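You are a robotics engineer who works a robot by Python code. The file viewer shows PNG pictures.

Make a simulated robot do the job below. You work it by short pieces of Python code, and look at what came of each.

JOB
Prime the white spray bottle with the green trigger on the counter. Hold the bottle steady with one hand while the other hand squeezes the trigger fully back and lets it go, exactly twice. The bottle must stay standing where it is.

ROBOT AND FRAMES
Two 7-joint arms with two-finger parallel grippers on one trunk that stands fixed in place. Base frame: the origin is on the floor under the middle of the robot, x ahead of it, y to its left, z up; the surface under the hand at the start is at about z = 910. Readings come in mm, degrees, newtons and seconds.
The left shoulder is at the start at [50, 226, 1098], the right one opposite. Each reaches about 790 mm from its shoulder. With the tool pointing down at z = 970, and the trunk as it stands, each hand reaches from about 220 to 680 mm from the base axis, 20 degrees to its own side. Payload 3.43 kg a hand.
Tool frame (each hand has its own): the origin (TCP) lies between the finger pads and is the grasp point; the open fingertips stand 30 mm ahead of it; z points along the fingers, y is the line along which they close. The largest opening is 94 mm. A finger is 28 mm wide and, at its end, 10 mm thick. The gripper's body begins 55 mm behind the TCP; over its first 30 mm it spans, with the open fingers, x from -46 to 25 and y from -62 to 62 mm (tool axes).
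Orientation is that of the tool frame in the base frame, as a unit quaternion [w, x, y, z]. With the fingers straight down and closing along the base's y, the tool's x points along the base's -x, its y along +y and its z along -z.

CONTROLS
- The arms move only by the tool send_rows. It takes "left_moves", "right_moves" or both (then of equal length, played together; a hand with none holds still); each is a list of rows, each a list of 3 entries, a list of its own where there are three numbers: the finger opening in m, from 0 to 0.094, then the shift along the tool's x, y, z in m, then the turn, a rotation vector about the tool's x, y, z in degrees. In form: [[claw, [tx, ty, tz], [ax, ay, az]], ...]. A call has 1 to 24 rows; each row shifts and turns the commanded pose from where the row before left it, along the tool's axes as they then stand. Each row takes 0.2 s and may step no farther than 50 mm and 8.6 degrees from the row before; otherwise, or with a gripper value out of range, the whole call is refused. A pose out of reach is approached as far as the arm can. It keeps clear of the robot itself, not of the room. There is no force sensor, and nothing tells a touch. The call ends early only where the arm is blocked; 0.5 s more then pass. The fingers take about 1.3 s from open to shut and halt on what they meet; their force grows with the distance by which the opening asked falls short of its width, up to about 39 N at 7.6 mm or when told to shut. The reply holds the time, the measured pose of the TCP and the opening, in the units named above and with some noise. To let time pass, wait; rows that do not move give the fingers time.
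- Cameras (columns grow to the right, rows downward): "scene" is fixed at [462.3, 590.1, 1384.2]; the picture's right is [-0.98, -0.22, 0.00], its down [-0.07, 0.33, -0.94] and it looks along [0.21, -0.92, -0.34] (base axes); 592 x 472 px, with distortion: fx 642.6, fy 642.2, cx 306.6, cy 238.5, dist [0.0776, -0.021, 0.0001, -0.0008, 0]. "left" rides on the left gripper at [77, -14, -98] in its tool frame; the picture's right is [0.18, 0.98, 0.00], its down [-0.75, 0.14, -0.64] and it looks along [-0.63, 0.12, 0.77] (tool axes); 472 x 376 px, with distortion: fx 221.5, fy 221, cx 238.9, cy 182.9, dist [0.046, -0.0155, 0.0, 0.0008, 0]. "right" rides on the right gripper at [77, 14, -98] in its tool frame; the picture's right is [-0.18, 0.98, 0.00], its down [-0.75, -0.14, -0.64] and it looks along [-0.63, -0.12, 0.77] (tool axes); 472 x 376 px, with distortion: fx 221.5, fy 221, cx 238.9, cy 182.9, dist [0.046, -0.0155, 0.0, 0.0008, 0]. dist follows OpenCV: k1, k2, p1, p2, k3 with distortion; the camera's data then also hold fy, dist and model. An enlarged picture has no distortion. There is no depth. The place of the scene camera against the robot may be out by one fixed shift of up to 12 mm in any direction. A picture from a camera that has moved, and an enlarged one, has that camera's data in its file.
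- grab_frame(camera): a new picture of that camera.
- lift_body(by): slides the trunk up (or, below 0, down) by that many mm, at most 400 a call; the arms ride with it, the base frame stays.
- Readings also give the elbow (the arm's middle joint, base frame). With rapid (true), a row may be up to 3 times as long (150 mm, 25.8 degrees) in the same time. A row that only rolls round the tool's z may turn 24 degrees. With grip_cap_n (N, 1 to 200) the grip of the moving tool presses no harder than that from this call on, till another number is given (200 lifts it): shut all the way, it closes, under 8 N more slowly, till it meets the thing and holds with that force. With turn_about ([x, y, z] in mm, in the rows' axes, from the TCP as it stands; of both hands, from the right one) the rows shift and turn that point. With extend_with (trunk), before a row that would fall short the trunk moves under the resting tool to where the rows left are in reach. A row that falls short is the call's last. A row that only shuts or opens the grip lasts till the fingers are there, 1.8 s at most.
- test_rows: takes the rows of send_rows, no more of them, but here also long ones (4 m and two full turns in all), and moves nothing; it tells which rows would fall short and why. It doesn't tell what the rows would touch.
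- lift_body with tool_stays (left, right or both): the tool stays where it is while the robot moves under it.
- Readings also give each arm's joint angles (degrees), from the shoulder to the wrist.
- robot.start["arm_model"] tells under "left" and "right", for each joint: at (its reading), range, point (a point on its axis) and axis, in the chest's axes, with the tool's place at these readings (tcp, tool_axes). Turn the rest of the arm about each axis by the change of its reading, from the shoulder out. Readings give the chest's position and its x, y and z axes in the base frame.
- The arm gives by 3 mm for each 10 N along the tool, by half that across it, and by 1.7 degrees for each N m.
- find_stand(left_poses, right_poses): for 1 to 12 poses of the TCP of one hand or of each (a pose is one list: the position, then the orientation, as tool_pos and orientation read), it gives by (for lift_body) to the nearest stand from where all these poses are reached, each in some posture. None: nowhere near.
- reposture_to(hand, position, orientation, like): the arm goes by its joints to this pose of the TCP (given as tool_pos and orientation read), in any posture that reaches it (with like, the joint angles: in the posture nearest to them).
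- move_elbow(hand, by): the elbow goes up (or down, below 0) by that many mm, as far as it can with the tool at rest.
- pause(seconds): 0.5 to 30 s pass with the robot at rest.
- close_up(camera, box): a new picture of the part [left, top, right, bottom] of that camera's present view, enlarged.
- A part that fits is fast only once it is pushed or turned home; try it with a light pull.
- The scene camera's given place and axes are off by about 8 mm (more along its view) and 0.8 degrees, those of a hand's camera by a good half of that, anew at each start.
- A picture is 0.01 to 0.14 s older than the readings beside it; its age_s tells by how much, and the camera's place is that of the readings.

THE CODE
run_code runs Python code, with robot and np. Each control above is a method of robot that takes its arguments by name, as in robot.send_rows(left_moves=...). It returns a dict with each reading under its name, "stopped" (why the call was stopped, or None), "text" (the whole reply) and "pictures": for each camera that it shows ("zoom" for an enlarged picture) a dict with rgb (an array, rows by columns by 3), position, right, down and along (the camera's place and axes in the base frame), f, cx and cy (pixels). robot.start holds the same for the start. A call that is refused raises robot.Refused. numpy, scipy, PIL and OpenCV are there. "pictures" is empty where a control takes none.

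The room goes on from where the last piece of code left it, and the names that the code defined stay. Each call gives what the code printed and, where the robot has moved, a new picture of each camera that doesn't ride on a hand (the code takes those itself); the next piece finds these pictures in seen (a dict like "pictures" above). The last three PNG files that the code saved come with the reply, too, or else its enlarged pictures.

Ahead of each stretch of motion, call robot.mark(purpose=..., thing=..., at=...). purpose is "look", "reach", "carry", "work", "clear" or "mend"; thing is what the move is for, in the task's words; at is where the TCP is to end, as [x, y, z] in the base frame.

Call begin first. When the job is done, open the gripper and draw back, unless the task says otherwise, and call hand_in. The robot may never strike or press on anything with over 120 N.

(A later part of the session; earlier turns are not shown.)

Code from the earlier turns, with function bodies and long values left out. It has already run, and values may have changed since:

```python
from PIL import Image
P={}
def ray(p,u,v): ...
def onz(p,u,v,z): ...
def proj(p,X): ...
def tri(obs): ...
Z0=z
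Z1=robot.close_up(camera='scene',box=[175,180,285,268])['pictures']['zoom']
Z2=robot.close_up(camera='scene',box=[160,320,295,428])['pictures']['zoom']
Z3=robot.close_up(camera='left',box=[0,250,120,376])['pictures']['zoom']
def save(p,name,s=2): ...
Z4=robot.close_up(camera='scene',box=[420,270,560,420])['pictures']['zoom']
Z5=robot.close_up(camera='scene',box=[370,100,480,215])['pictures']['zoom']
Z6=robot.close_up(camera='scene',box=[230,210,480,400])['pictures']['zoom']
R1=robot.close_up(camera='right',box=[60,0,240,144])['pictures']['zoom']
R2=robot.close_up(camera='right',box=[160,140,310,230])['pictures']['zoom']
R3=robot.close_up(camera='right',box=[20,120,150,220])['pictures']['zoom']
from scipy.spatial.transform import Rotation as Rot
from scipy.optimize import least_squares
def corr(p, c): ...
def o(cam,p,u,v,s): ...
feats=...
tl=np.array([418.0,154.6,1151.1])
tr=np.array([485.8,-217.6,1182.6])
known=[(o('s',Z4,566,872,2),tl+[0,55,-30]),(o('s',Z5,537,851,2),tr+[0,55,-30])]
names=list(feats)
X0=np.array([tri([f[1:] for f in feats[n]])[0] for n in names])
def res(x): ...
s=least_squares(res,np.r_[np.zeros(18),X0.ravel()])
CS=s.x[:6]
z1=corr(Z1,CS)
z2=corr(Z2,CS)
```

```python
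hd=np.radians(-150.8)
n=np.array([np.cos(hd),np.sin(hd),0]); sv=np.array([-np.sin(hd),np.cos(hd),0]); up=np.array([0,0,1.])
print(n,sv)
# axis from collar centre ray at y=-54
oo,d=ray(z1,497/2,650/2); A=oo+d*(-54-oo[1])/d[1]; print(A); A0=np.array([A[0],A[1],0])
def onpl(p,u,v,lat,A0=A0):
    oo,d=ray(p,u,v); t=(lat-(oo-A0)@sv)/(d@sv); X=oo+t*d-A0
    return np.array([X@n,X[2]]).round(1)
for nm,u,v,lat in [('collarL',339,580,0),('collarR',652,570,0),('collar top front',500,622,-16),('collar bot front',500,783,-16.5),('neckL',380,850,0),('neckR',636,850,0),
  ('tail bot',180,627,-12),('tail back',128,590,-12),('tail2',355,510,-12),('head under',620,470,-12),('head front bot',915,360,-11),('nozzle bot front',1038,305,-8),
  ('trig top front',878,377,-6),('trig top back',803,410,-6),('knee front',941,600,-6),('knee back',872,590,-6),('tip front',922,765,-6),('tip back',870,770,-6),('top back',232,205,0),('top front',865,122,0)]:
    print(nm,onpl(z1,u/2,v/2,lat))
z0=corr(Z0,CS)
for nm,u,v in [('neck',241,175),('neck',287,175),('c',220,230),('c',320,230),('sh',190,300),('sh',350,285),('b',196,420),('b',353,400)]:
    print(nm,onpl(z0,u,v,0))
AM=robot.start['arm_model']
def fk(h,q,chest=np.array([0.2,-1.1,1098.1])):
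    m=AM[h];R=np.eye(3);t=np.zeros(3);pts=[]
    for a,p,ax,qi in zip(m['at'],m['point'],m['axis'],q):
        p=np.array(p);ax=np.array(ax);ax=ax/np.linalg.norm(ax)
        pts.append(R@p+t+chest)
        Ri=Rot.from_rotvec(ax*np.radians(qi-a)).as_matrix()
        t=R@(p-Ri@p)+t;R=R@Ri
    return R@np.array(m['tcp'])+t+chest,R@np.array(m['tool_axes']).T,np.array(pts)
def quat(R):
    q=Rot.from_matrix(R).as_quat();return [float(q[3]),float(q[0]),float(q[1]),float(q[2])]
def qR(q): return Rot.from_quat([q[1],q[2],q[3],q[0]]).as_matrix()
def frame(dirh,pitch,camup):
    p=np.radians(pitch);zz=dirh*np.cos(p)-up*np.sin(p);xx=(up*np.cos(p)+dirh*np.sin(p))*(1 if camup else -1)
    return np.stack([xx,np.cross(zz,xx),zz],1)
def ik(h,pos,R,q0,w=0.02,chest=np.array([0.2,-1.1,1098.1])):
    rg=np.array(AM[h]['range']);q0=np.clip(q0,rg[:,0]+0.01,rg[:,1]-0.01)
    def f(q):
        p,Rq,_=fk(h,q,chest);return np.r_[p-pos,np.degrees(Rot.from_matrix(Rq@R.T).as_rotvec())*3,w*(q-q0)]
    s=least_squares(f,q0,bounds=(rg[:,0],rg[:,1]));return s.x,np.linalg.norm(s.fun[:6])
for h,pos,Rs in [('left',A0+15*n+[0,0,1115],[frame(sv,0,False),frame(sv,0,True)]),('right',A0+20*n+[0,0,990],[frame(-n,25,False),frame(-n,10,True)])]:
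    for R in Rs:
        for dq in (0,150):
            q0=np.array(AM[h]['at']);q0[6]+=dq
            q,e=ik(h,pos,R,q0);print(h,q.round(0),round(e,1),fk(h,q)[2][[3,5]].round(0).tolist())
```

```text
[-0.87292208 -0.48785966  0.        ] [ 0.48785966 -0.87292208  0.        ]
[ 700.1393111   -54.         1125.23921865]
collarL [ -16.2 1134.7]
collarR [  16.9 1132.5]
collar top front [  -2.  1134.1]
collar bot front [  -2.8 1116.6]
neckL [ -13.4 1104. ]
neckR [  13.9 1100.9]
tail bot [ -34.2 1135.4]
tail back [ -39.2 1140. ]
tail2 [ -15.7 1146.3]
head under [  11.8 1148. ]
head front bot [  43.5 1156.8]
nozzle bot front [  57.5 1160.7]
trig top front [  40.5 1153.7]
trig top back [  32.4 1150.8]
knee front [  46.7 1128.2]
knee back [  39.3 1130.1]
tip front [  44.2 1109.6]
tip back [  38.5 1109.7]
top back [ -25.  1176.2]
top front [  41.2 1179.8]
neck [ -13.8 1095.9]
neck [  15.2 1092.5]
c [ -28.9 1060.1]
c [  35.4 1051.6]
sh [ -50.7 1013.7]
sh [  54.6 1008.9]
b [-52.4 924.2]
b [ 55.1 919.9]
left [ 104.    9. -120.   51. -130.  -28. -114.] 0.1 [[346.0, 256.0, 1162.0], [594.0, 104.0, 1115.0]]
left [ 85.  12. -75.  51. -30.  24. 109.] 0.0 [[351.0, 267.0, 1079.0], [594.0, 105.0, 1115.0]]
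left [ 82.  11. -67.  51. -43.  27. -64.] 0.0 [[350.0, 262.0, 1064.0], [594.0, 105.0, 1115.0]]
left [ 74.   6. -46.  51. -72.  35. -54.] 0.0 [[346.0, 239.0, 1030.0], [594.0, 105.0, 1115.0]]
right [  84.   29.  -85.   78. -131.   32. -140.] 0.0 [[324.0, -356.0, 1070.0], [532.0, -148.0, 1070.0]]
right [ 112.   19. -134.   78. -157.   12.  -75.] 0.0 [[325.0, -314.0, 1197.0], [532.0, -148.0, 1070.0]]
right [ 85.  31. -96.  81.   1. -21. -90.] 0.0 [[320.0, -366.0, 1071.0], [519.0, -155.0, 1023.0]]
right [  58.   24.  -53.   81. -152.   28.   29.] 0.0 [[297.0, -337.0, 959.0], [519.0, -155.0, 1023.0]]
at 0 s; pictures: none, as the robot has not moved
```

```python
def read(k=6):
    rs=[robot.grab_frame(camera='scene') for _ in range(k)]
    out={}
    for h in ('left','right'):
        if h+'_tool_pos' not in rs[0]: print(rs[0].keys()); return None
        out[h]=(np.mean([r[h+'_tool_pos'] for r in rs],0),Rot.from_matrix([qR(r[h+'_orientation']) for r in rs]).mean().as_matrix(),np.mean([r[h+'_gripper_width'] for r in rs]))
    return out
st=read(10);print(st)
def rows_from(cur,poses,claws):
    p,R=cur;rows=[]
    for (p2,R2),c in zip(poses,claws):
        rows.append([float(c)/1000,(R.T@(p2-p)/1000).tolist(),np.degrees(Rot.from_matrix(R.T@R2).as_rotvec()).tolist()]);p,R=p2,R2
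    return rows
def ease(N,k=3):
    w=np.array([min(1,(i+0.7)/k,(N-i-0.3)/k) for i in range(N)]);return np.cumsum(w)/w.sum()
def path(cur,goal,N,via=None,k=3):
    p0,R0=cur;p1,R1=goal;rv=Rot.from_matrix(R0.T@R1).as_rotvec();out=[]
    for t in ease(N,k):
        p=p0+(p1-p0)*t if via is None else (1-t)**2*p0+2*t*(1-t)*via+t*t*p1
        out.append((p,R0@Rot.from_rotvec(rv*t).as_matrix()))
    return out
RL=frame(sv,0,True);RR=frame(-n,25,False)
preL=A0+15*n+[0,0,1115]-95*sv; preR=A0+16*n+[0,0,990]-110*RR[:,2]
print(preL,preR)
CUR={'left':(tl,np.diag([-1.,1,-1])),'right':(tr,np.diag([-1.,1,-1]))} if st is None else {h:st[h][:2] for h in st}
N=20
pl=path(CUR['left'],(preL,RL),N,via=preL-90*sv+[0,0,15]);pr=path(CUR['right'],(preR,RR),N,via=preR-70*RR[:,2])
for h,pp in (('left',pl),('right',pr)):
    q=np.array(AM[h]['at'])
    for p,R in pp:
        q,e=ik(h,p,R,q);pts=fk(h,q)[2];print(h,p.round(0),q.round(0),round(e,1),pts[3].round(0),pts[5].round(0))
rl=rows_from(CUR['left'],pl,[94]*N);rr=rows_from(CUR['right'],pr,[94]*N)
print(max(np.linalg.norm(r[2]) for r in rl))
print(robot.test_rows(left_moves=rl,right_moves=rr)['text'])
```

```text
dict_keys(['stopped', 'text', 'taken', 'pictures'])
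None
[ 640.69881233   21.60970245 1115.        ] [ 599.1475895  -110.44236543 1036.48800879]
left [ 423.  153. 1151.] [ 114.   35.  -77.   90.  -67.  115. -116.] 0.0 [ 287.  381. 1208.] [ 425.  157. 1340.]
left [ 434.  150. 1149.] [ 113.   34.  -77.   86.  -66.  113. -115.] 0.0 [ 291.  378. 1204.] [ 442.  164. 1339.]
left [ 452.  144. 1147.] [ 111.   33.  -77.   81.  -65.  111. -113.] 0.0 [ 296.  373. 1198.] [ 466.  174. 1334.]
left [ 470.  137. 1145.] [ 109.   32.  -76.   75.  -63.  109. -112.] 0.0 [ 302.  367. 1192.] [ 491.  186. 1327.]
left [ 488.  130. 1142.] [ 108.   30.  -76.   70.  -62.  107. -110.] 0.0 [ 308.  361. 1185.] [ 513.  197. 1318.]
left [ 505.  123. 1140.] [ 106.   29.  -75.   65.  -60.  104. -107.] 0.0 [ 313.  356. 1177.] [ 532.  208. 1308.]
left [ 521.  116. 1138.] [ 104.   28.  -74.   61.  -58.  101. -105.] 0.0 [ 318.  351. 1169.] [ 548.  218. 1296.]
left [ 536.  109. 1136.] [ 102.   28.  -73.   57.  -55.   98. -102.] 0.0 [ 321.  348. 1161.] [ 562.  227. 1282.]
left [ 550.  102. 1134.] [100.  27. -72.  55. -53.  94. -99.] 0.0 [ 324.  346. 1152.] [ 572.  235. 1267.]
left [ 563.   94. 1132.] [ 98.  27. -71.  54. -51.  89. -95.] 0.0 [ 326.  345. 1142.] [ 579.  241. 1252.]
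left [ 575.   86. 1129.] [ 95.  27. -69.  54. -50.  84. -92.] 0.0 [ 327.  346. 1131.] [ 584.  244. 1235.]
left [ 587.   79. 1127.] [ 93.  28. -68.  55. -48.  79. -88.] 0.0 [ 327.  348. 1120.] [ 586.  245. 1218.]
left [ 597.   70. 1125.] [ 91.  28. -67.  57. -47.  72. -84.] 0.0 [ 327.  351. 1108.] [ 585.  244. 1201.]
left [ 607.   62. 1124.] [ 88.  29. -66.  59. -45.  65. -80.] 0.0 [ 325.  355. 1096.] [ 583.  241. 1184.]
left [ 616.   54. 1122.] [ 85.  29. -66.  62. -45.  57. -75.] 0.0 [ 324.  358. 1085.] [ 578.  234. 1168.]
left [ 624.   45. 1120.] [ 83.  30. -66.  66. -44.  49. -71.] 0.0 [ 322.  360. 1074.] [ 572.  225. 1152.]
left [ 631.   37. 1118.] [ 81.  30. -66.  69. -44.  40. -66.] 0.0 [ 320.  362. 1065.] [ 564.  213. 1137.]
left [ 636.   29. 1116.] [ 80.  30. -67.  72. -44.  31. -61.] 0.0 [ 319.  363. 1059.] [ 556.  201. 1125.]
left [ 639.   24. 1115.] [ 80.  30. -68.  74. -44.  26. -58.] 0.0 [ 318.  363. 1056.] [ 550.  191. 1118.]
left [ 641.   22. 1115.] [ 80.  30. -69.  75. -44.  23. -57.] 0.0 [ 318.  362. 1056.] [ 548.  187. 1115.]
right [ 487. -216. 1179.] [ 122.   33.  -91.   70.  -69.  114. -139.] 0.0 [ 274. -377. 1240.] [ 485. -216. 1369.]
right [ 491. -211. 1172.] [ 122.   34.  -90.   73.  -70.  111. -139.] 0.0 [ 274. -380. 1236.] [ 481. -213. 1362.]
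right [ 497. -203. 1161.] [ 121.   35.  -90.   76.  -72.  107. -139.] 0.0 [ 274. -386. 1230.] [ 477. -209. 1349.]
right [ 504. -195. 1149.] [ 119.   37.  -90.   80.  -74.  102. -138.] 0.0 [ 273. -392. 1223.] [ 472. -205. 1336.]
right [ 510. -187. 1137.] [ 118.   38.  -90.   83.  -77.   98. -138.] 0.0 [ 273. -397. 1217.] [ 467. -201. 1321.]
right [ 517. -180. 1126.] [ 117.   39.  -90.   87.  -79.   93. -138.] 0.0 [ 273. -402. 1210.] [ 462. -198. 1307.]
right [ 524. -173. 1116.] [ 115.   40.  -90.   90.  -82.   88. -138.] 0.0 [ 273. -406. 1203.] [ 458. -195. 1292.]
right [ 530. -166. 1106.] [ 114.   41.  -90.   92.  -85.   84. -137.] 0.0 [ 272. -410. 1196.] [ 454. -193. 1278.]
right [ 537. -159. 1096.] [ 112.   42.  -90.   95.  -88.   79. -137.] 0.0 [ 272. -414. 1189.] [ 450. -191. 1263.]
right [ 543. -153. 1088.] [ 111.   43.  -90.   97.  -92.   75. -137.] 0.0 [ 272. -418. 1182.] [ 447. -190. 1248.]
right [ 550. -147. 1080.] [ 109.   43.  -90.   99.  -95.   70. -136.] 0.0 [ 272. -421. 1175.] [ 445. -189. 1232.]
right [ 556. -141. 1072.] [ 107.   44.  -91.  101.  -99.   66. -136.] 0.0 [ 272. -423. 1168.] [ 443. -189. 1217.]
right [ 563. -136. 1065.] [ 106.   45.  -91.  102. -103.   62. -135.] 0.0 [ 272. -426. 1160.] [ 442. -189. 1202.]
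right [ 569. -130. 1059.] [ 104.   45.  -92.  103. -108.   57. -134.] 0.0 [ 272. -428. 1153.] [ 441. -189. 1187.]
right [ 575. -126. 1053.] [ 102.   46.  -92.  104. -113.   53. -133.] 0.0 [ 272. -430. 1145.] [ 442. -190. 1172.]
right [ 582. -121. 1048.] [ 100.   46.  -92.  104. -117.   49. -132.] 0.0 [ 273. -431. 1136.] [ 443. -191. 1157.]
right [ 588. -117. 1043.] [  98.   46.  -92.  104. -123.   45. -131.] 0.0 [ 273. -432. 1128.] [ 444. -192. 1142.]
right [ 594. -113. 1039.] [  95.   46.  -91.  104. -128.   41. -130.] 0.0 [ 274. -432. 1119.] [ 446. -193. 1128.]
right [ 598. -111. 1037.] [  94.   46.  -91.  104. -131.   39. -129.] 0.0 [ 274. -432. 1113.] [ 448. -194. 1120.]
right [ 599. -110. 1036.] [  93.   46.  -91.  104. -132.   38. -129.] 0.0 [ 275. -432. 1111.] [ 449. -195. 1117.]
7.934900089905606
every row is in reach
at 0 s; pictures: scene
```

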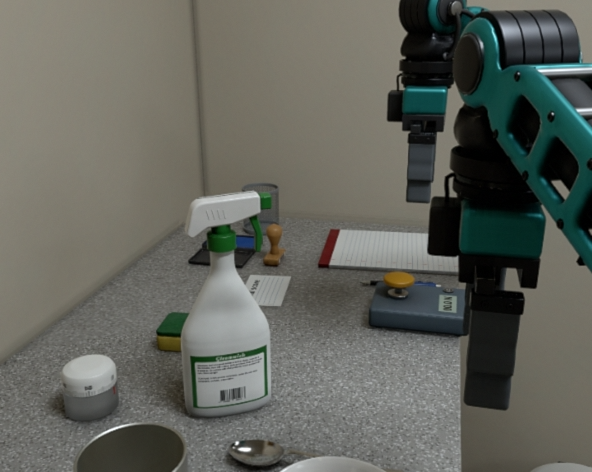

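```python
for nm,uv,zs in [('standbase',(808,355),[925]),('pole top',(898,452),[1050,1100,1150,1200]),('blue base',(660,300),[910]),('blue rim',(725,388),[1000,1030]),('green base',(600,415),[910]),('wood',(840,545),[910,1000,1100]),('cup rim',(420,458),[980,1000])]:
    print(nm,[onz(P['left'],uv[0]/2,uv[1]/2,z_).round(0).tolist() for z_ in zs])
for c in ('left','right'):
    ps=[robot.grab_frame(camera=c)['pictures'][c] for _ in range(8)]
    print(c,np.array([p['position'] for p in ps]))
```

```text
standbase [[539.0, 487.0, 925.0]]
pole top [[528.0, 466.0, 1050.0], [481.0, 385.0, 1100.0], [434.0, 304.0, 1150.0], [387.0, 222.0, 1200.0]]
blue base [[516.0, 338.0, 910.0]]
blue rim [[533.0, 368.0, 1000.0], [510.0, 341.0, 1030.0]]
green base [[665.0, 339.0, 910.0]]
wood [[858.0, 774.0, 910.0], [721.0, 606.0, 1000.0], [568.0, 420.0, 1100.0]]
cup rim [[686.0, 150.0, 980.0], [660.0, 149.0, 1000.0]]
left [[ 340.4  141.7 1249.3]
 [ 340.4  141.7 1249.3]
 [ 340.4  141.7 1249.3]
 [ 340.4  141.7 1249.3]
 [ 340.4  141.7 1249.3]
 [ 340.4  141.7 1249.3]
 [ 340.4  141.7 1249.3]
 [ 340.4  141.7 1249.3]]
right [[ 409.3 -202.3 1280.2]
 [ 409.3 -202.3 1280.2]
 [ 409.3 -202.3 1280.2]
 [ 409.3 -202.3 1280.2]
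 [ 409.3 -202.3 1280.2]
 [ 409.3 -202.3 1280.2]
 [ 409.3 -202.3 1280.2]
 [ 409.3 -202.3 1280.2]]
at 0 s; pictures: none, as the robot has not moved
```

```python
CUR={'left':(np.array([418.0,155.3,1151.2]),np.diag([-1.,1,-1])),'right':(np.array([485.9,-217.0,1182.2]),np.diag([-1.,1,-1]))}
LOG=[]
def show(r):
    print('t',r['time'],'stopped',r['stopped'])
    for h in ('left','right'):
        p=np.array(r[h+'_tool_pos']);R=qR(r[h+'_orientation'])
        print(h,p,'err',(p-CUR[h][0]).round(1),'rot',np.degrees(Rot.from_matrix(R@CUR[h][1].T).as_rotvec()).round(1),'w',r[h+'_gripper_width'],r[h+'_joint angles'],r[h+'_elbow'])
    print('chest',r['chest position'])
def go(left=None,right=None,lc=None,rc=None,**kw):
    a={}
    if left is not None: a['left_moves']=rows_from(CUR['left'],left,lc if np.ndim(lc) else [lc]*len(left))
    if right is not None: a['right_moves']=rows_from(CUR['right'],right,rc if np.ndim(rc) else [rc]*len(right))
    r=robot.send_rows(**a,**kw)
    if left is not None: CUR['left']=left[-1]
    if right is not None: CUR['right']=right[-1]
    LOG.append(r);show(r);return r
pl=path(CUR['left'],(preL,RL),N,via=preL-90*sv+[0,0,15]);pr=path(CUR['right'],(preR,RR),N,via=preR-70*RR[:,2])
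robot.mark(purpose='reach',thing='white spray bottle and its green trigger',at=preR.round(0).tolist())
r=go(pl,pr,94,94)
print(r['text'])
L1=robot.grab_frame(camera='left')['pictures']['left'];save(L1,'l1.png',2.5)
Rr1=robot.grab_frame(camera='right')['pictures']['right'];save(Rr1,'r1.png',2.5)
```

```text
t 4.6 stopped None
left [ 640.    21.6 1113.8] err [-0.7 -0.  -1.2] rot [-0.  -0.1 -0.4] w 94.1 [84.4, 31.6, -77.2, 74.8, -29.9, 20.4, -66.0] [319.2, 368.0, 1078.1]
right [ 599.  -109.7 1035. ] err [-0.1  0.7 -1.5] rot [-0.1 -0.   0. ] w 94.1 [96.1, 46.2, -94.3, 103.7, -132.1, 36.4, -127.2] [276.0, -434.6, 1121.0]
chest [-0.1, -0.1, 1096.2]
time: 4.6
left_tool_pos: [640.0, 21.6, 1113.8]
left_orientation: [0.36, 0.608, -0.36, 0.609]
left_gripper_width: 94.1
left_joint angles: [84.4, 31.6, -77.2, 74.8, -29.9, 20.4, -66.0]
left_elbow: [319.2, 368.0, 1078.1]
right_tool_pos: [599.0, -109.7, 1035.0]
right_orientation: [0.52, -0.213, 0.816, 0.135]
right_gripper_width: 94.1
right_joint angles: [96.1, 46.2, -94.3, 103.7, -132.1, 36.4, -127.2]
right_elbow: [276.0, -434.6, 1121.0]
left joints allow a turn about the tool's z of: [130.0, -300.0]
right joints allow a turn about the tool's z of: [360.0, -100.0]
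trunk travel left (down, up): [-125.0, 142.0]
chest position: [-0.1, -0.1, 1096.2]
chest axes: [[1.0, 0.0, -0.0001], [0.0, 1.0, 0.0], [0.0001, 0.0, 1.0]]
at 5 s; pictures: scene, l1.png, r1.png
```

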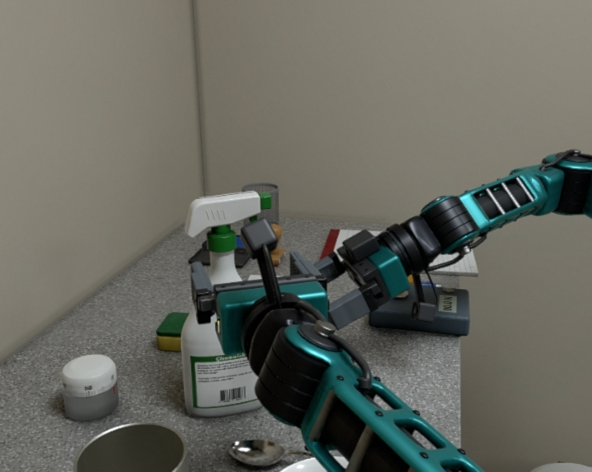

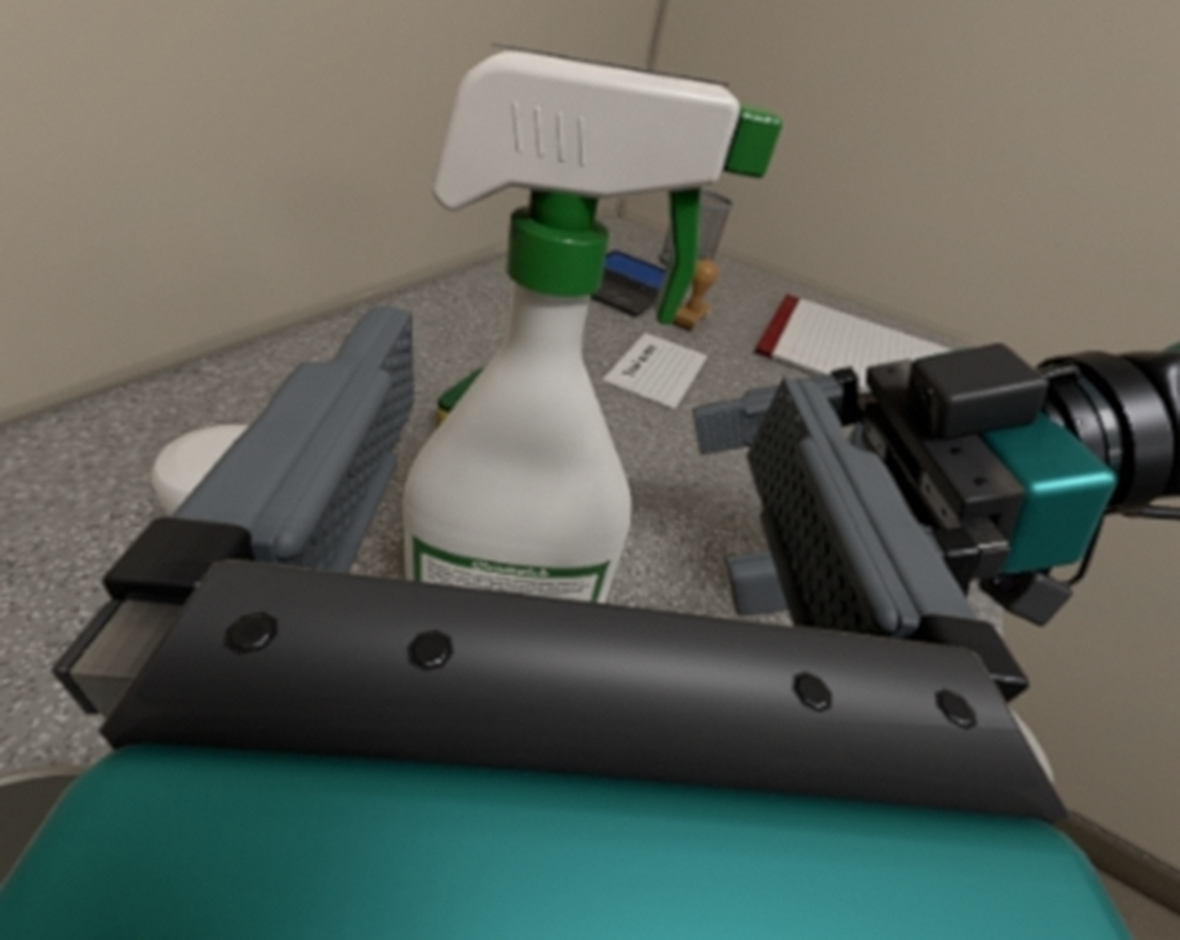

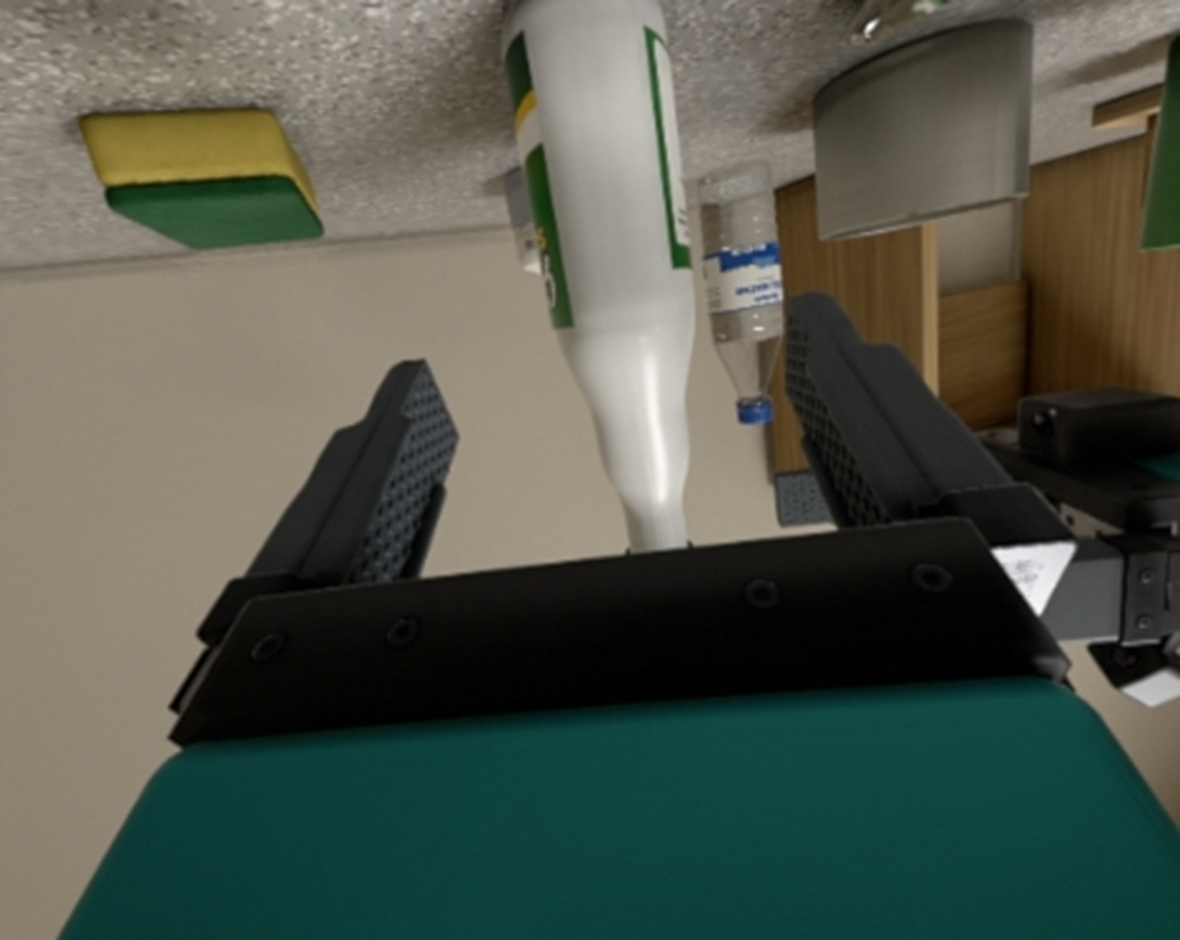

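```python
LA=robot.close_up(camera='left',box=[160,10,325,150])['pictures']['zoom'];save(LA,'la.png',2.5)
RA=robot.close_up(camera='right',box=[140,0,370,230])['pictures']['zoom'];save(RA,'ra.png',2.5)
LB=robot.close_up(camera='left',box=[120,110,360,290])['pictures']['zoom'];save(LB,'lb.png',2.5)
for q in (L1,Rr1,LA,RA,LB): print({k:v for k,v in q.items() if k!='rgb'})
```

```text
{'position': array([ 604.3,  113.9, 1191.8]), 'right': array([-0.8593, -0.4775,  0.1835]), 'down': array([-0.4346,  0.4922, -0.7542]), 'along': array([ 0.2699, -0.7279, -0.6304]), 'f': 221.5, 'cx': 238.9, 'cy': 182.9, 'fy': 221.0, 'dist': array([ 0.046 , -0.0155,  0.    ,  0.0008,  0.    ]), 'model': 'radial', 'age_s': 0.111}
{'position': array([ 486.9, -156.5, 1007.1]), 'right': array([-0.4107,  0.8964,  0.1662]), 'down': array([-0.1626, -0.2513,  0.9541]), 'along': array([0.8971, 0.3649, 0.249 ]), 'f': 221.5, 'cx': 238.9, 'cy': 182.9, 'fy': 221.0, 'dist': array([ 0.046 , -0.0155,  0.    ,  0.0008,  0.    ]), 'model': 'radial', 'age_s': 0.116}
{'position': array([ 604.3,  113.9, 1191.8]), 'right': array([-0.8593, -0.4775,  0.1835]), 'down': array([-0.4346,  0.4922, -0.7542]), 'along': array([ 0.2699, -0.7279, -0.6304]), 'f': 609.1, 'cx': 226.3, 'cy': 466.2, 'age_s': 0.111}
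{'position': array([ 486.9, -156.5, 1007.1]), 'right': array([-0.4107,  0.8964,  0.1662]), 'down': array([-0.1626, -0.2513,  0.9541]), 'along': array([0.8971, 0.3649, 0.249 ]), 'f': 368.6, 'cx': 210.2, 'cy': 297.8, 'age_s': 0.116}
{'position': array([ 604.3,  113.9, 1191.8]), 'right': array([-0.8593, -0.4775,  0.1835]), 'down': array([-0.4346,  0.4922, -0.7542]), 'along': array([ 0.2699, -0.7279, -0.6304]), 'f': 441.1, 'cx': 234.1, 'cy': 154.6, 'age_s': 0.111}
at 5 s; pictures: la.png, ra.png, lb.png
```

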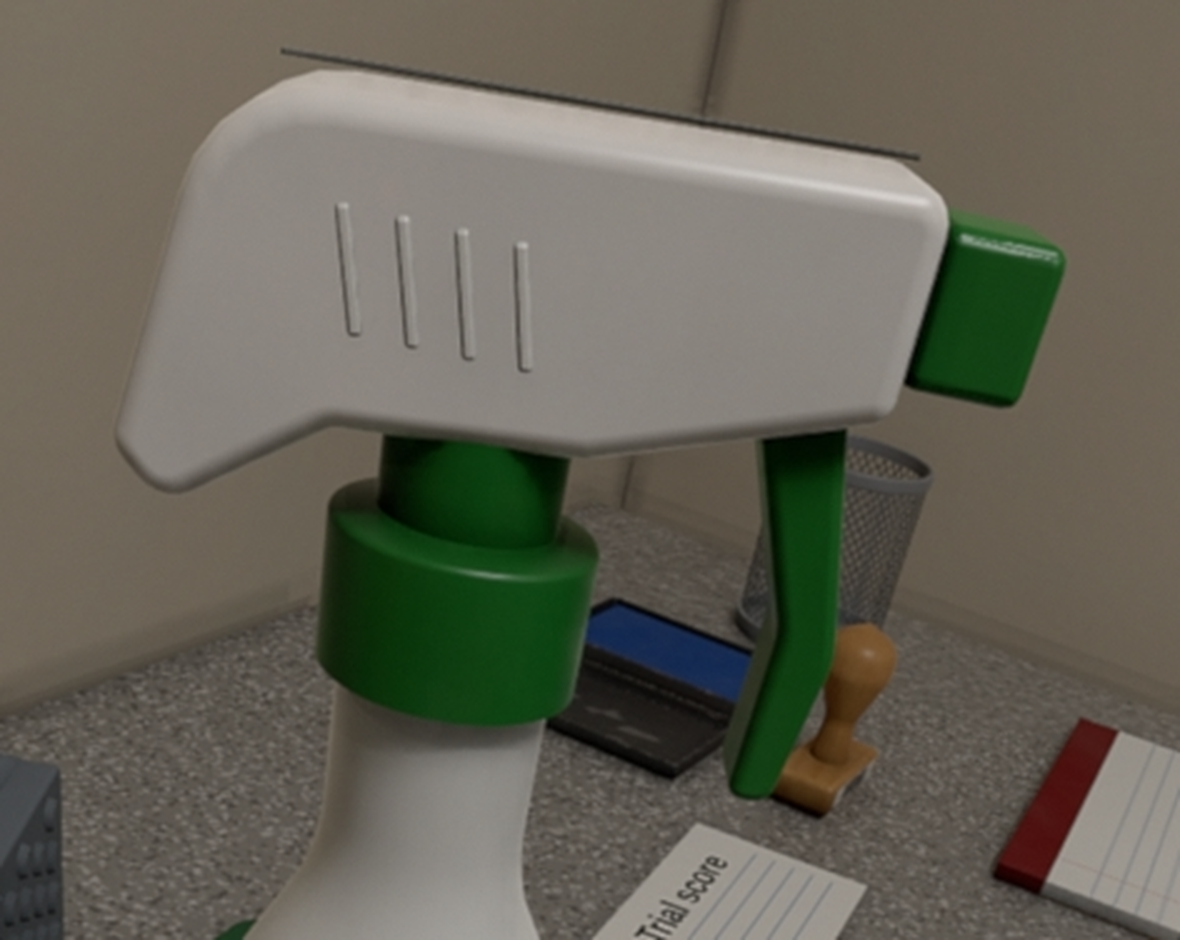

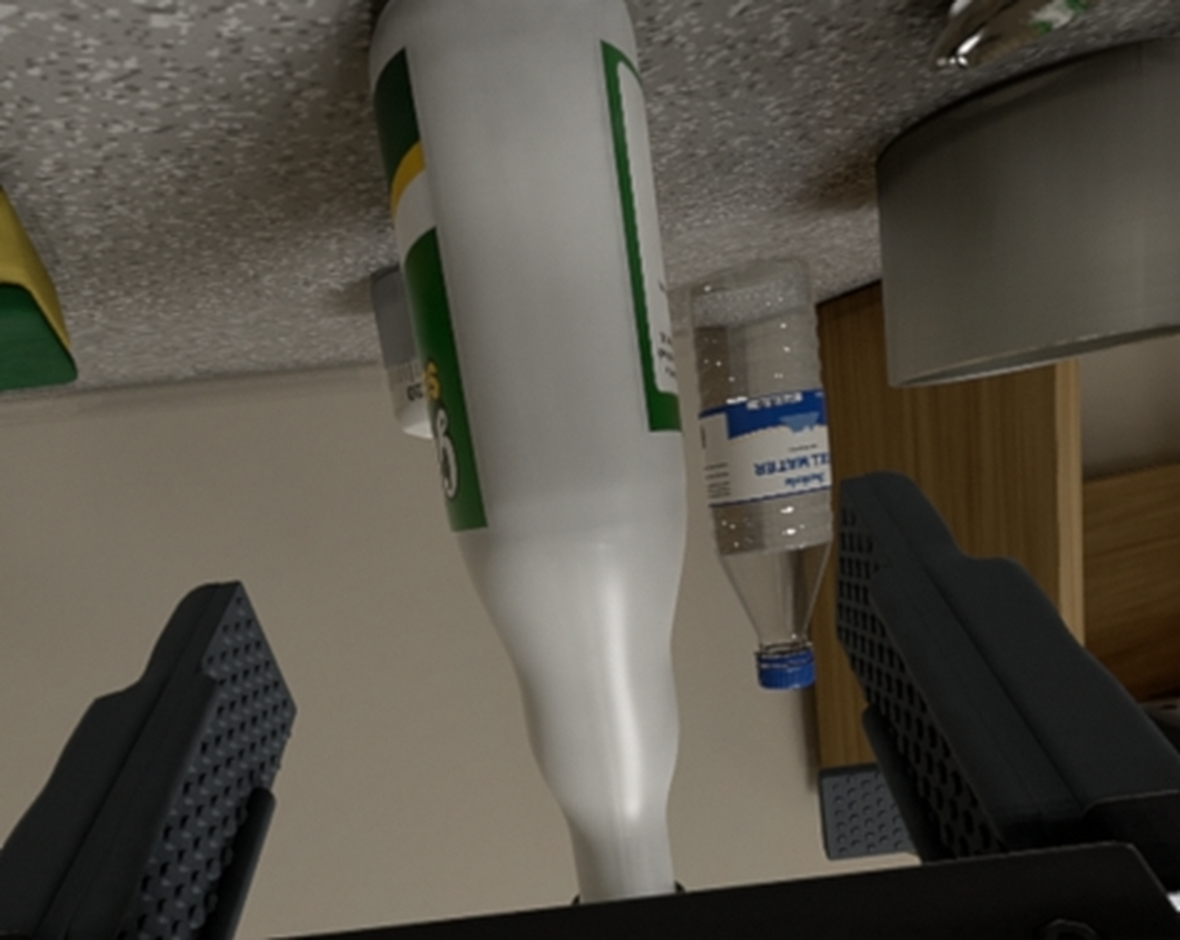

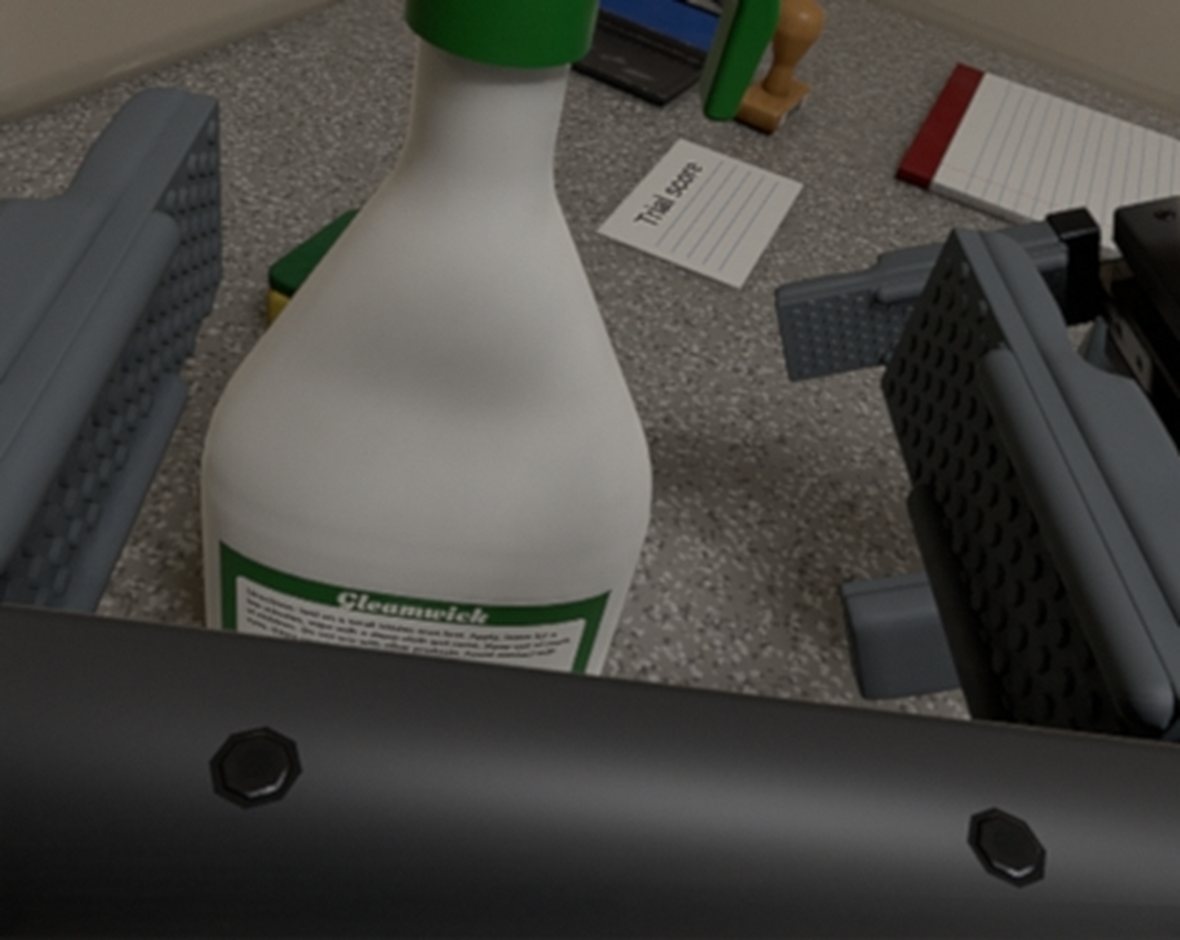

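```python
feats.update({
'labTR':[o('s',Z2,934,219,2),o('l',LB,611,590,2.5),o('r',RA,650,431,2.5)],
'labTL':[o('s',Z2,264,315,2),o('l',LB,219,540,2.5)],
'labBR':[o('s',Z2,945,659,2),o('r',RA,601,40,2.5)],
'topB':[o('s',Z1,232,205,2),o('l',LA,281,50,2.5)],
'topF':[o('s',Z1,865,122,2),o('l',LA,919,158,2.5)],
'rib1t':[o('s',Z1,338,326,2),o('l',LA,342,204,2.5)],
'rib1b':[o('s',Z1,366,430,2),o('l',LA,354,334,2.5)],
'rib4t':[o('s',Z1,516,312,2),o('l',LA,522,243,2.5)],
'rib4b':[o('s',Z1,542,415,2),o('l',LA,526,370,2.5)],
'card3':[o('s',Z6,290,342,2),o('l',LB,803,186,2.5)],
'card4':[o('r',R2,474,655,2.5),o('l',LB,598,231,2.5)],
})
feats['card']=feats['card'][:2]+[o('l',LB,741,289,2.5)]
feats['card2']=feats['card2'][:2]+[o('l',LB,682,139,2.5)]
feats['pad1']=feats['pad1'][:2]+[o('l',LB,958,64,2.5)]
feats['pad2']=feats['pad2'][:2]+[o('l',LB,985,72,2.5)]
feats['pad3']=feats['pad3'][:2]+[o('l',LB,931,180,2.5)]
feats['tip']=feats['tip'][:2]+[o('l',LA,750,790,2.5)]
r1=LOG[0]
TL=(np.array(r1['left_tool_pos']),qR(r1['left_orientation']));TR=(np.array(r1['right_tool_pos']),qR(r1['right_orientation']))
fing=[(o('l',LB,218,98,2.5),TL,1,-1),(o('l',LB,221,285,2.5),TL,-1,-1),(o('l',LB,955,229,2.5),TL,1,1),(o('l',LB,882,382,2.5),TL,-1,1),
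(o('r',RA,240,582,2.5),TR,1,-1),(o('r',RA,297,710,2.5),TR,-1,-1),(o('r',RA,840,480,2.5),TR,1,1),(o('r',RA,838,635,2.5),TR,-1,1),
(o('l',LB,777,292,2.5),TR,-1,-1),(o('l',LB,790,381,2.5),TR,1,-1),(o('r',RA,821,770,2.5),TL,-1,-1),(o('r',RA,826,859,2.5),TL,1,-1)]
scr=[(o('l',L1,251,633,2.5),TL,-1,0),(o('l',L1,430,650,2.5),TL,-1,1),(o('l',L1,813,692,2.5),TL,1,1),(o('l',L1,957,708,2.5),TL,1,0),
(o('r',Rr1,266,646,2.5),TR,-1,0),(o('r',Rr1,402,632,2.5),TR,-1,1),(o('r',Rr1,762,594,2.5),TR,1,1),(o('r',Rr1,931,577,2.5),TR,1,0)]
names=list(feats);ix={k:i for i,k in enumerate(names)}
X0=np.array([tri([f[1:] for f in feats[k]])[0] for k in names])
def res(x,pr=False):
    C={'s':x[:6],'r':x[6:12],'l':x[12:18]};g=x[18:25];X=x[25:].reshape(-1,3);r=[]
    def e(ob,Xi,sg,nm=''):
        cam,p,u,v=ob;q=corr(p,C[cam]);d=np.linalg.norm(Xi-q['position']);ee=(proj(q,Xi)[0]-[u,v])/p['f']*d
        if pr: print(nm,cam,ee.round(1))
        r.extend(ee/sg)
    for k,Xi in zip(names,X):
        for ob in feats[k]: e(ob,Xi,2 if k=='tip' else 0.8,k)
        if k.startswith('card'): r.append((Xi[2]-911)/2)
    for a,b in [('card','card2'),('card','card3'),('card','card4'),('pad1','pad3'),('d1','d3'),('labTR','labTL'),('rib1t','rib4t')]: r.append((X[ix[a],2]-X[ix[b],2])/0.4)
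    r.extend((X[ix['labTR'],:2]-X[ix['labBR'],:2])/0.7)
    for ob,Xi in known: e(ob,Xi+[0,0,30-g[2]],1.2,'known')
    for ob,T,sx,sy in fing: e(ob,T[0]+T[1]@[sx*g[0],sy*g[1],g[2]],0.9,'fing')
    for ob,T,sy,k in scr: e(ob,T[0]+T[1]@[g[3],sy*g[5+k],g[4]],0.3,'scr')
    r+=[(g[0]-13.5)/1,(g[1]-47)/0.7,(g[2]-29)/3,(g[3]-24)/1.5]
    r+=list(x[:3]/9)+list(x[3:6]/0.6)+list(x[6:9]/3)+list(x[9:12]/0.35)+list(x[12:15]/3)+list(x[15:18]/0.35)
    return np.array(r)
s=least_squares(res,np.r_[np.zeros(18),[13.5,47,29,24,-62,42,22],X0.ravel()])
print(s.cost,s.x[:18].round(2).reshape(3,6),s.x[18:25].round(1))
res(s.x,True)
XX=dict(zip(names,s.x[25:].reshape(-1,3)))
for k,Xi in XX.items(): print(k,Xi.round(1),'n,s',round((Xi-A0)@n,1),round((Xi-A0)@sv,1))
CS,CR,CL=s.x[:6],s.x[6:12],s.x[12:18]
for a,b in (('topB','topF'),('labTL','labTR'),('rib1t','rib4t')): print(np.degrees(np.arctan2(*(XX[b]-XX[a])[[1,0]])))
```

```text
28.81390332268968 [[ 4.82 10.47 -7.52 -0.14  0.23  0.  ]
 [-1.17  2.23 -6.19  0.31 -0.27 -0.02]
 [ 0.13 -2.12 -1.2   0.12 -0.06 -0.11]] [ 14.1  48.1  28.9  25.2 -65.6  38.8  21.3]
d1 s [-0.1 -0.2]
d1 r [ 0.  -0.1]
d2 s [-0.1 -0. ]
d2 r [-0.  -0.1]
d3 s [-0.2  0.1]
d3 r [-0.1 -0.1]
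d4 s [-0.1 -0. ]
d4 r [-0.  -0.1]
pen s [0.3 0.1]
pen r [0.  0.2]
card s [-0.1 -0.1]
card r [-0.2 -0.6]
card l [-0.4 -0.2]
card2 s [ 0.4 -0.7]
card2 r [ 0.  -0.2]
card2 l [-0.6  0.2]
pad1 s [ 0.8 -0.1]
pad1 r [ 0.3 -0.2]
pad1 l [-0.4 -0.9]
pad2 s [-0.2 -0. ]
pad2 r [-0.   0.2]
pad2 l [0.2 0.3]
pad3 s [-0.9  0.2]
pad3 r [-0.3 -0.2]
pad3 l [0.4 0.3]
tip s [ 0.5 -1.2]
tip l [ 1.  -1.6]
tip l [-0.  -2.3]
labTR s [-0.   0.5]
labTR l [ 0.4 -0.1]
labTR r [0.  0.5]
labTL s [-0.1  0.3]
labTL l [ 0.2 -0.1]
labBR s [0.  0.4]
labBR r [-0.2  0.3]
topB s [ 0.1 -0.1]
topB l [-0.1  0. ]
topF s [ 0.5 -0. ]
topF l [-0.4 -0.1]
rib1t s [-0.1  0.1]
rib1t l [0.1 0. ]
rib1b s [-0.1  0.1]
rib1b l [ 0.1 -0.1]
rib4t s [ 0.1 -0. ]
rib4t l [-0.1 -0. ]
rib4b s [-0.  0.]
rib4b l [ 0. -0.]
card3 s [-0.1  0.3]
card3 l [ 0.2 -0.2]
card4 r [-0.2 -0.3]
card4 l [-0.3  0.1]
known s [-0.1 -0.5]
known s [-0.1 -1.1]
fing l [-0.3 -0.5]
fing l [ 0.  -0.5]
fing l [ 0.3 -0.9]
fing l [-0.   0.3]
fing r [-0.8 -0.6]
fing r [-0.4  0.5]
fing r [-0.  -1.1]
fing r [-0.5 -0.9]
fing l [0.3 3. ]
fing l [0.6 0.3]
fing r [-0.1  2.1]
fing r [1. 1.]
scr l [ 0. -0.]
scr l [-0. -0.]
scr l [-0.1 -0.1]
scr l [0.  0.1]
scr r [0.1 0.3]
scr r [-0.  0.]
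scr r [-0.  -0.2]
scr r [ 0.  -0.2]
d1 [ 451.2 -355.4  946.9] n,s 364.3 141.6
d2 [ 425.2 -355.   947.4] n,s 386.8 128.6
d3 [ 425.2 -295.6  947. ] n,s 357.8 76.8
d4 [ 451.4 -295.6  946.8] n,s 335.0 89.6
pen [ 449.7 -462.1  916.2] n,s 417.7 234.1
card [ 705.2 -328.5  911.9] n,s 129.5 242.1
card2 [ 793.1 -446.6  911.8] n,s 110.4 388.0
pad1 [ 694.2 -721.2  915.8] n,s 330.7 579.5
pad2 [ 673.3 -722.7  915.8] n,s 349.7 570.7
pad3 [ 659.4 -514.8  915.9] n,s 260.4 382.4
tip [ 661.4  -70.3 1111.2] n,s 41.7 -4.7
labTR [649.1 -54.6 996.7] n,s 44.9 -24.4
labTL [728.2 -11.  996.7] n,s -45.5 -23.8
labBR [648.9 -54.6 927.3] n,s 45.1 -24.5
topB [ 721.6  -41.2 1177.1] n,s -25.0 -0.7
topF [ 663.7  -74.8 1180.2] n,s 42.0 0.4
rib1t [ 708.6  -35.6 1166.6] n,s -16.4 -12.0
rib1b [ 706.7  -36.9 1155.1] n,s -14.1 -11.7
rib4t [ 692.6  -44.5 1166.6] n,s 2.0 -12.0
rib4b [ 691.6  -47.8 1154.5] n,s 4.5 -9.6
card3 [ 717.9 -452.9  911.9] n,s 179.1 356.9
card4 [ 780.8 -321.8  912. ] n,s 60.2 273.1
-149.79946469509414
-151.15382506987333
-150.78890959387223
at 5 s; pictures: none, as the robot has not moved
```

```python
la=corr(LA,CL);ra=corr(RA,CR);lb=corr(LB,CL);z1=corr(Z1,CS)
def lat(p,u,v,nn):
    oo,d=ray(p,u,v);t=(nn-(oo-A0)@n)/(d@n);X=oo+t*d-A0;return np.array([X@sv,X[2]]).round(1)
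for nm,u,v,nn in [('neck',573,840,0),('neck',668,830,0),('lab far',405,47,45),('lab far',487,527,45),('lab near',650,431,45),('body',376,110,10),('body',455,540,10),('body',668,250,10),('body',686,500,10)]:
    print(nm,lat(ra,u/2.5,v/2.5,nn))
for nm,u,v,l in [('collarL',322,580,0),('collarR',586,630,0),('collar top front',470,578,-16),('collar bot front',460,722,-16.5),('neckL',331,740,0),('neckR',535,780,0),('neck low L',315,835,0),('neck low R',521,860,0),
  ('tail bot',175,492,-12),('tail back',117,435,-12),('head under',585,456,-12),
  ('trig top front',845,432,-6),('trig top back',763,440,-6),('knee front',831,660,-6),('knee back',777,635,-6),('tip front',772,792,-6),('tip back',733,788,-6)]:
    print(nm,onpl(la,u/2.5,v/2.5,l))
```

```text
neck [   8.6 1098.1]
neck [ -17.9 1098.8]
lab far [ 11.2 921. ]
lab far [  11.6 1009.5]
lab near [-24.5 996.4]
body [ 24.5 916.2]
body [  24.5 1011.7]
body [-35.6 956.5]
body [ -32.8 1011.6]
collarL [ -16.3 1124.2]
collarR [  17.3 1124.1]
collar top front [   1.8 1133.3]
collar bot front [   3.1 1116.3]
neckL [ -13.4 1103.3]
neckR [  14.4 1102.6]
neck low L [ -14.4 1088.9]
neck low R [  14.6 1090.3]
tail bot [ -32.4 1135.3]
tail back [ -38.8 1140.2]
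head under [  12.4 1147.6]
trig top front [  41.4 1154. ]
trig top back [  32.5 1151.5]
knee front [  47.6 1128.2]
knee back [  40.1 1130. ]
tip front [  45.2 1109.6]
tip back [  40.  1109.2]
at 5 s; pictures: none, as the robot has not moved
```

```python
A1=A0-5.2*sv
for nm,u,v,l in [('collarL',322,580,0),('collarR',586,630,0),('collar top front',470,578,-16),('collar bot front',460,722,-16.5),('tail bot',175,492,-12),('knee front',831,660,-6),('tip front',772,792,-6)]:
    print(nm,onpl(la,u/2.5,v/2.5,l,A1))
gR=A1+17*n+[0,0,991.5]; gL=A1+15.3*n-4*sv+[0,0,1113]
print(gR,gL)
M=8
pr=path(CUR['right'],(gR,RR),M,via=gR-55*RR[:,2],k=2.5);pl=path(CUR['left'],(gL,RL),M,via=gL-45*sv,k=2.5)
lc=[94,94,90,86,82,78,78,78];rc=[94,94,94,90,86,82,78,78]
print(robot.test_rows(left_moves=rows_from(CUR['left'],pl,lc),right_moves=rows_from(CUR['right'],pr,rc))['text'])
robot.mark(purpose='reach',thing='white spray bottle and its green trigger',at=gR.round(0).tolist())
r=go(pl,pr,lc,rc)
L2=robot.grab_frame(camera='left')['pictures']['left'];save(L2,'l2.png',2.5)
Rr2=robot.grab_frame(camera='right')['pictures']['right'];save(Rr2,'r2.png',2.5)
```

```text
collarL [ -15.9 1126.1]
collarR [  16.8 1126. ]
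collar top front [   1.8 1135.1]
collar bot front [   3.  1118.6]
tail bot [ -31.4 1137. ]
knee front [  46.4 1130.1]
tip front [  44. 1112.]
[682.76276556 -57.7544194  991.5       ] [ 682.29529446  -53.43336967 1113.        ]
every row is in reach
t 6.6 stopped None
left [ 680.8  -54.8 1113.2] err [-1.5 -1.4  0.2] rot [ 0.1 -0.  -0.3] w 77.8 [84.9, 13.7, -74.9, 53.7, -31.0, 24.0, -69.7] [348.6, 279.7, 1075.7]
right [682.5 -57.6 991.4] err [-0.3  0.2 -0.1] rot [-0.1  0.2  0. ] w 78.1 [90.9, 28.0, -96.2, 77.5, -130.1, 27.5, -132.5] [327.0, -352.4, 1098.9]
chest [-0.1, -0.1, 1096.2]
at 7 s; pictures: scene, l2.png, r2.png
```

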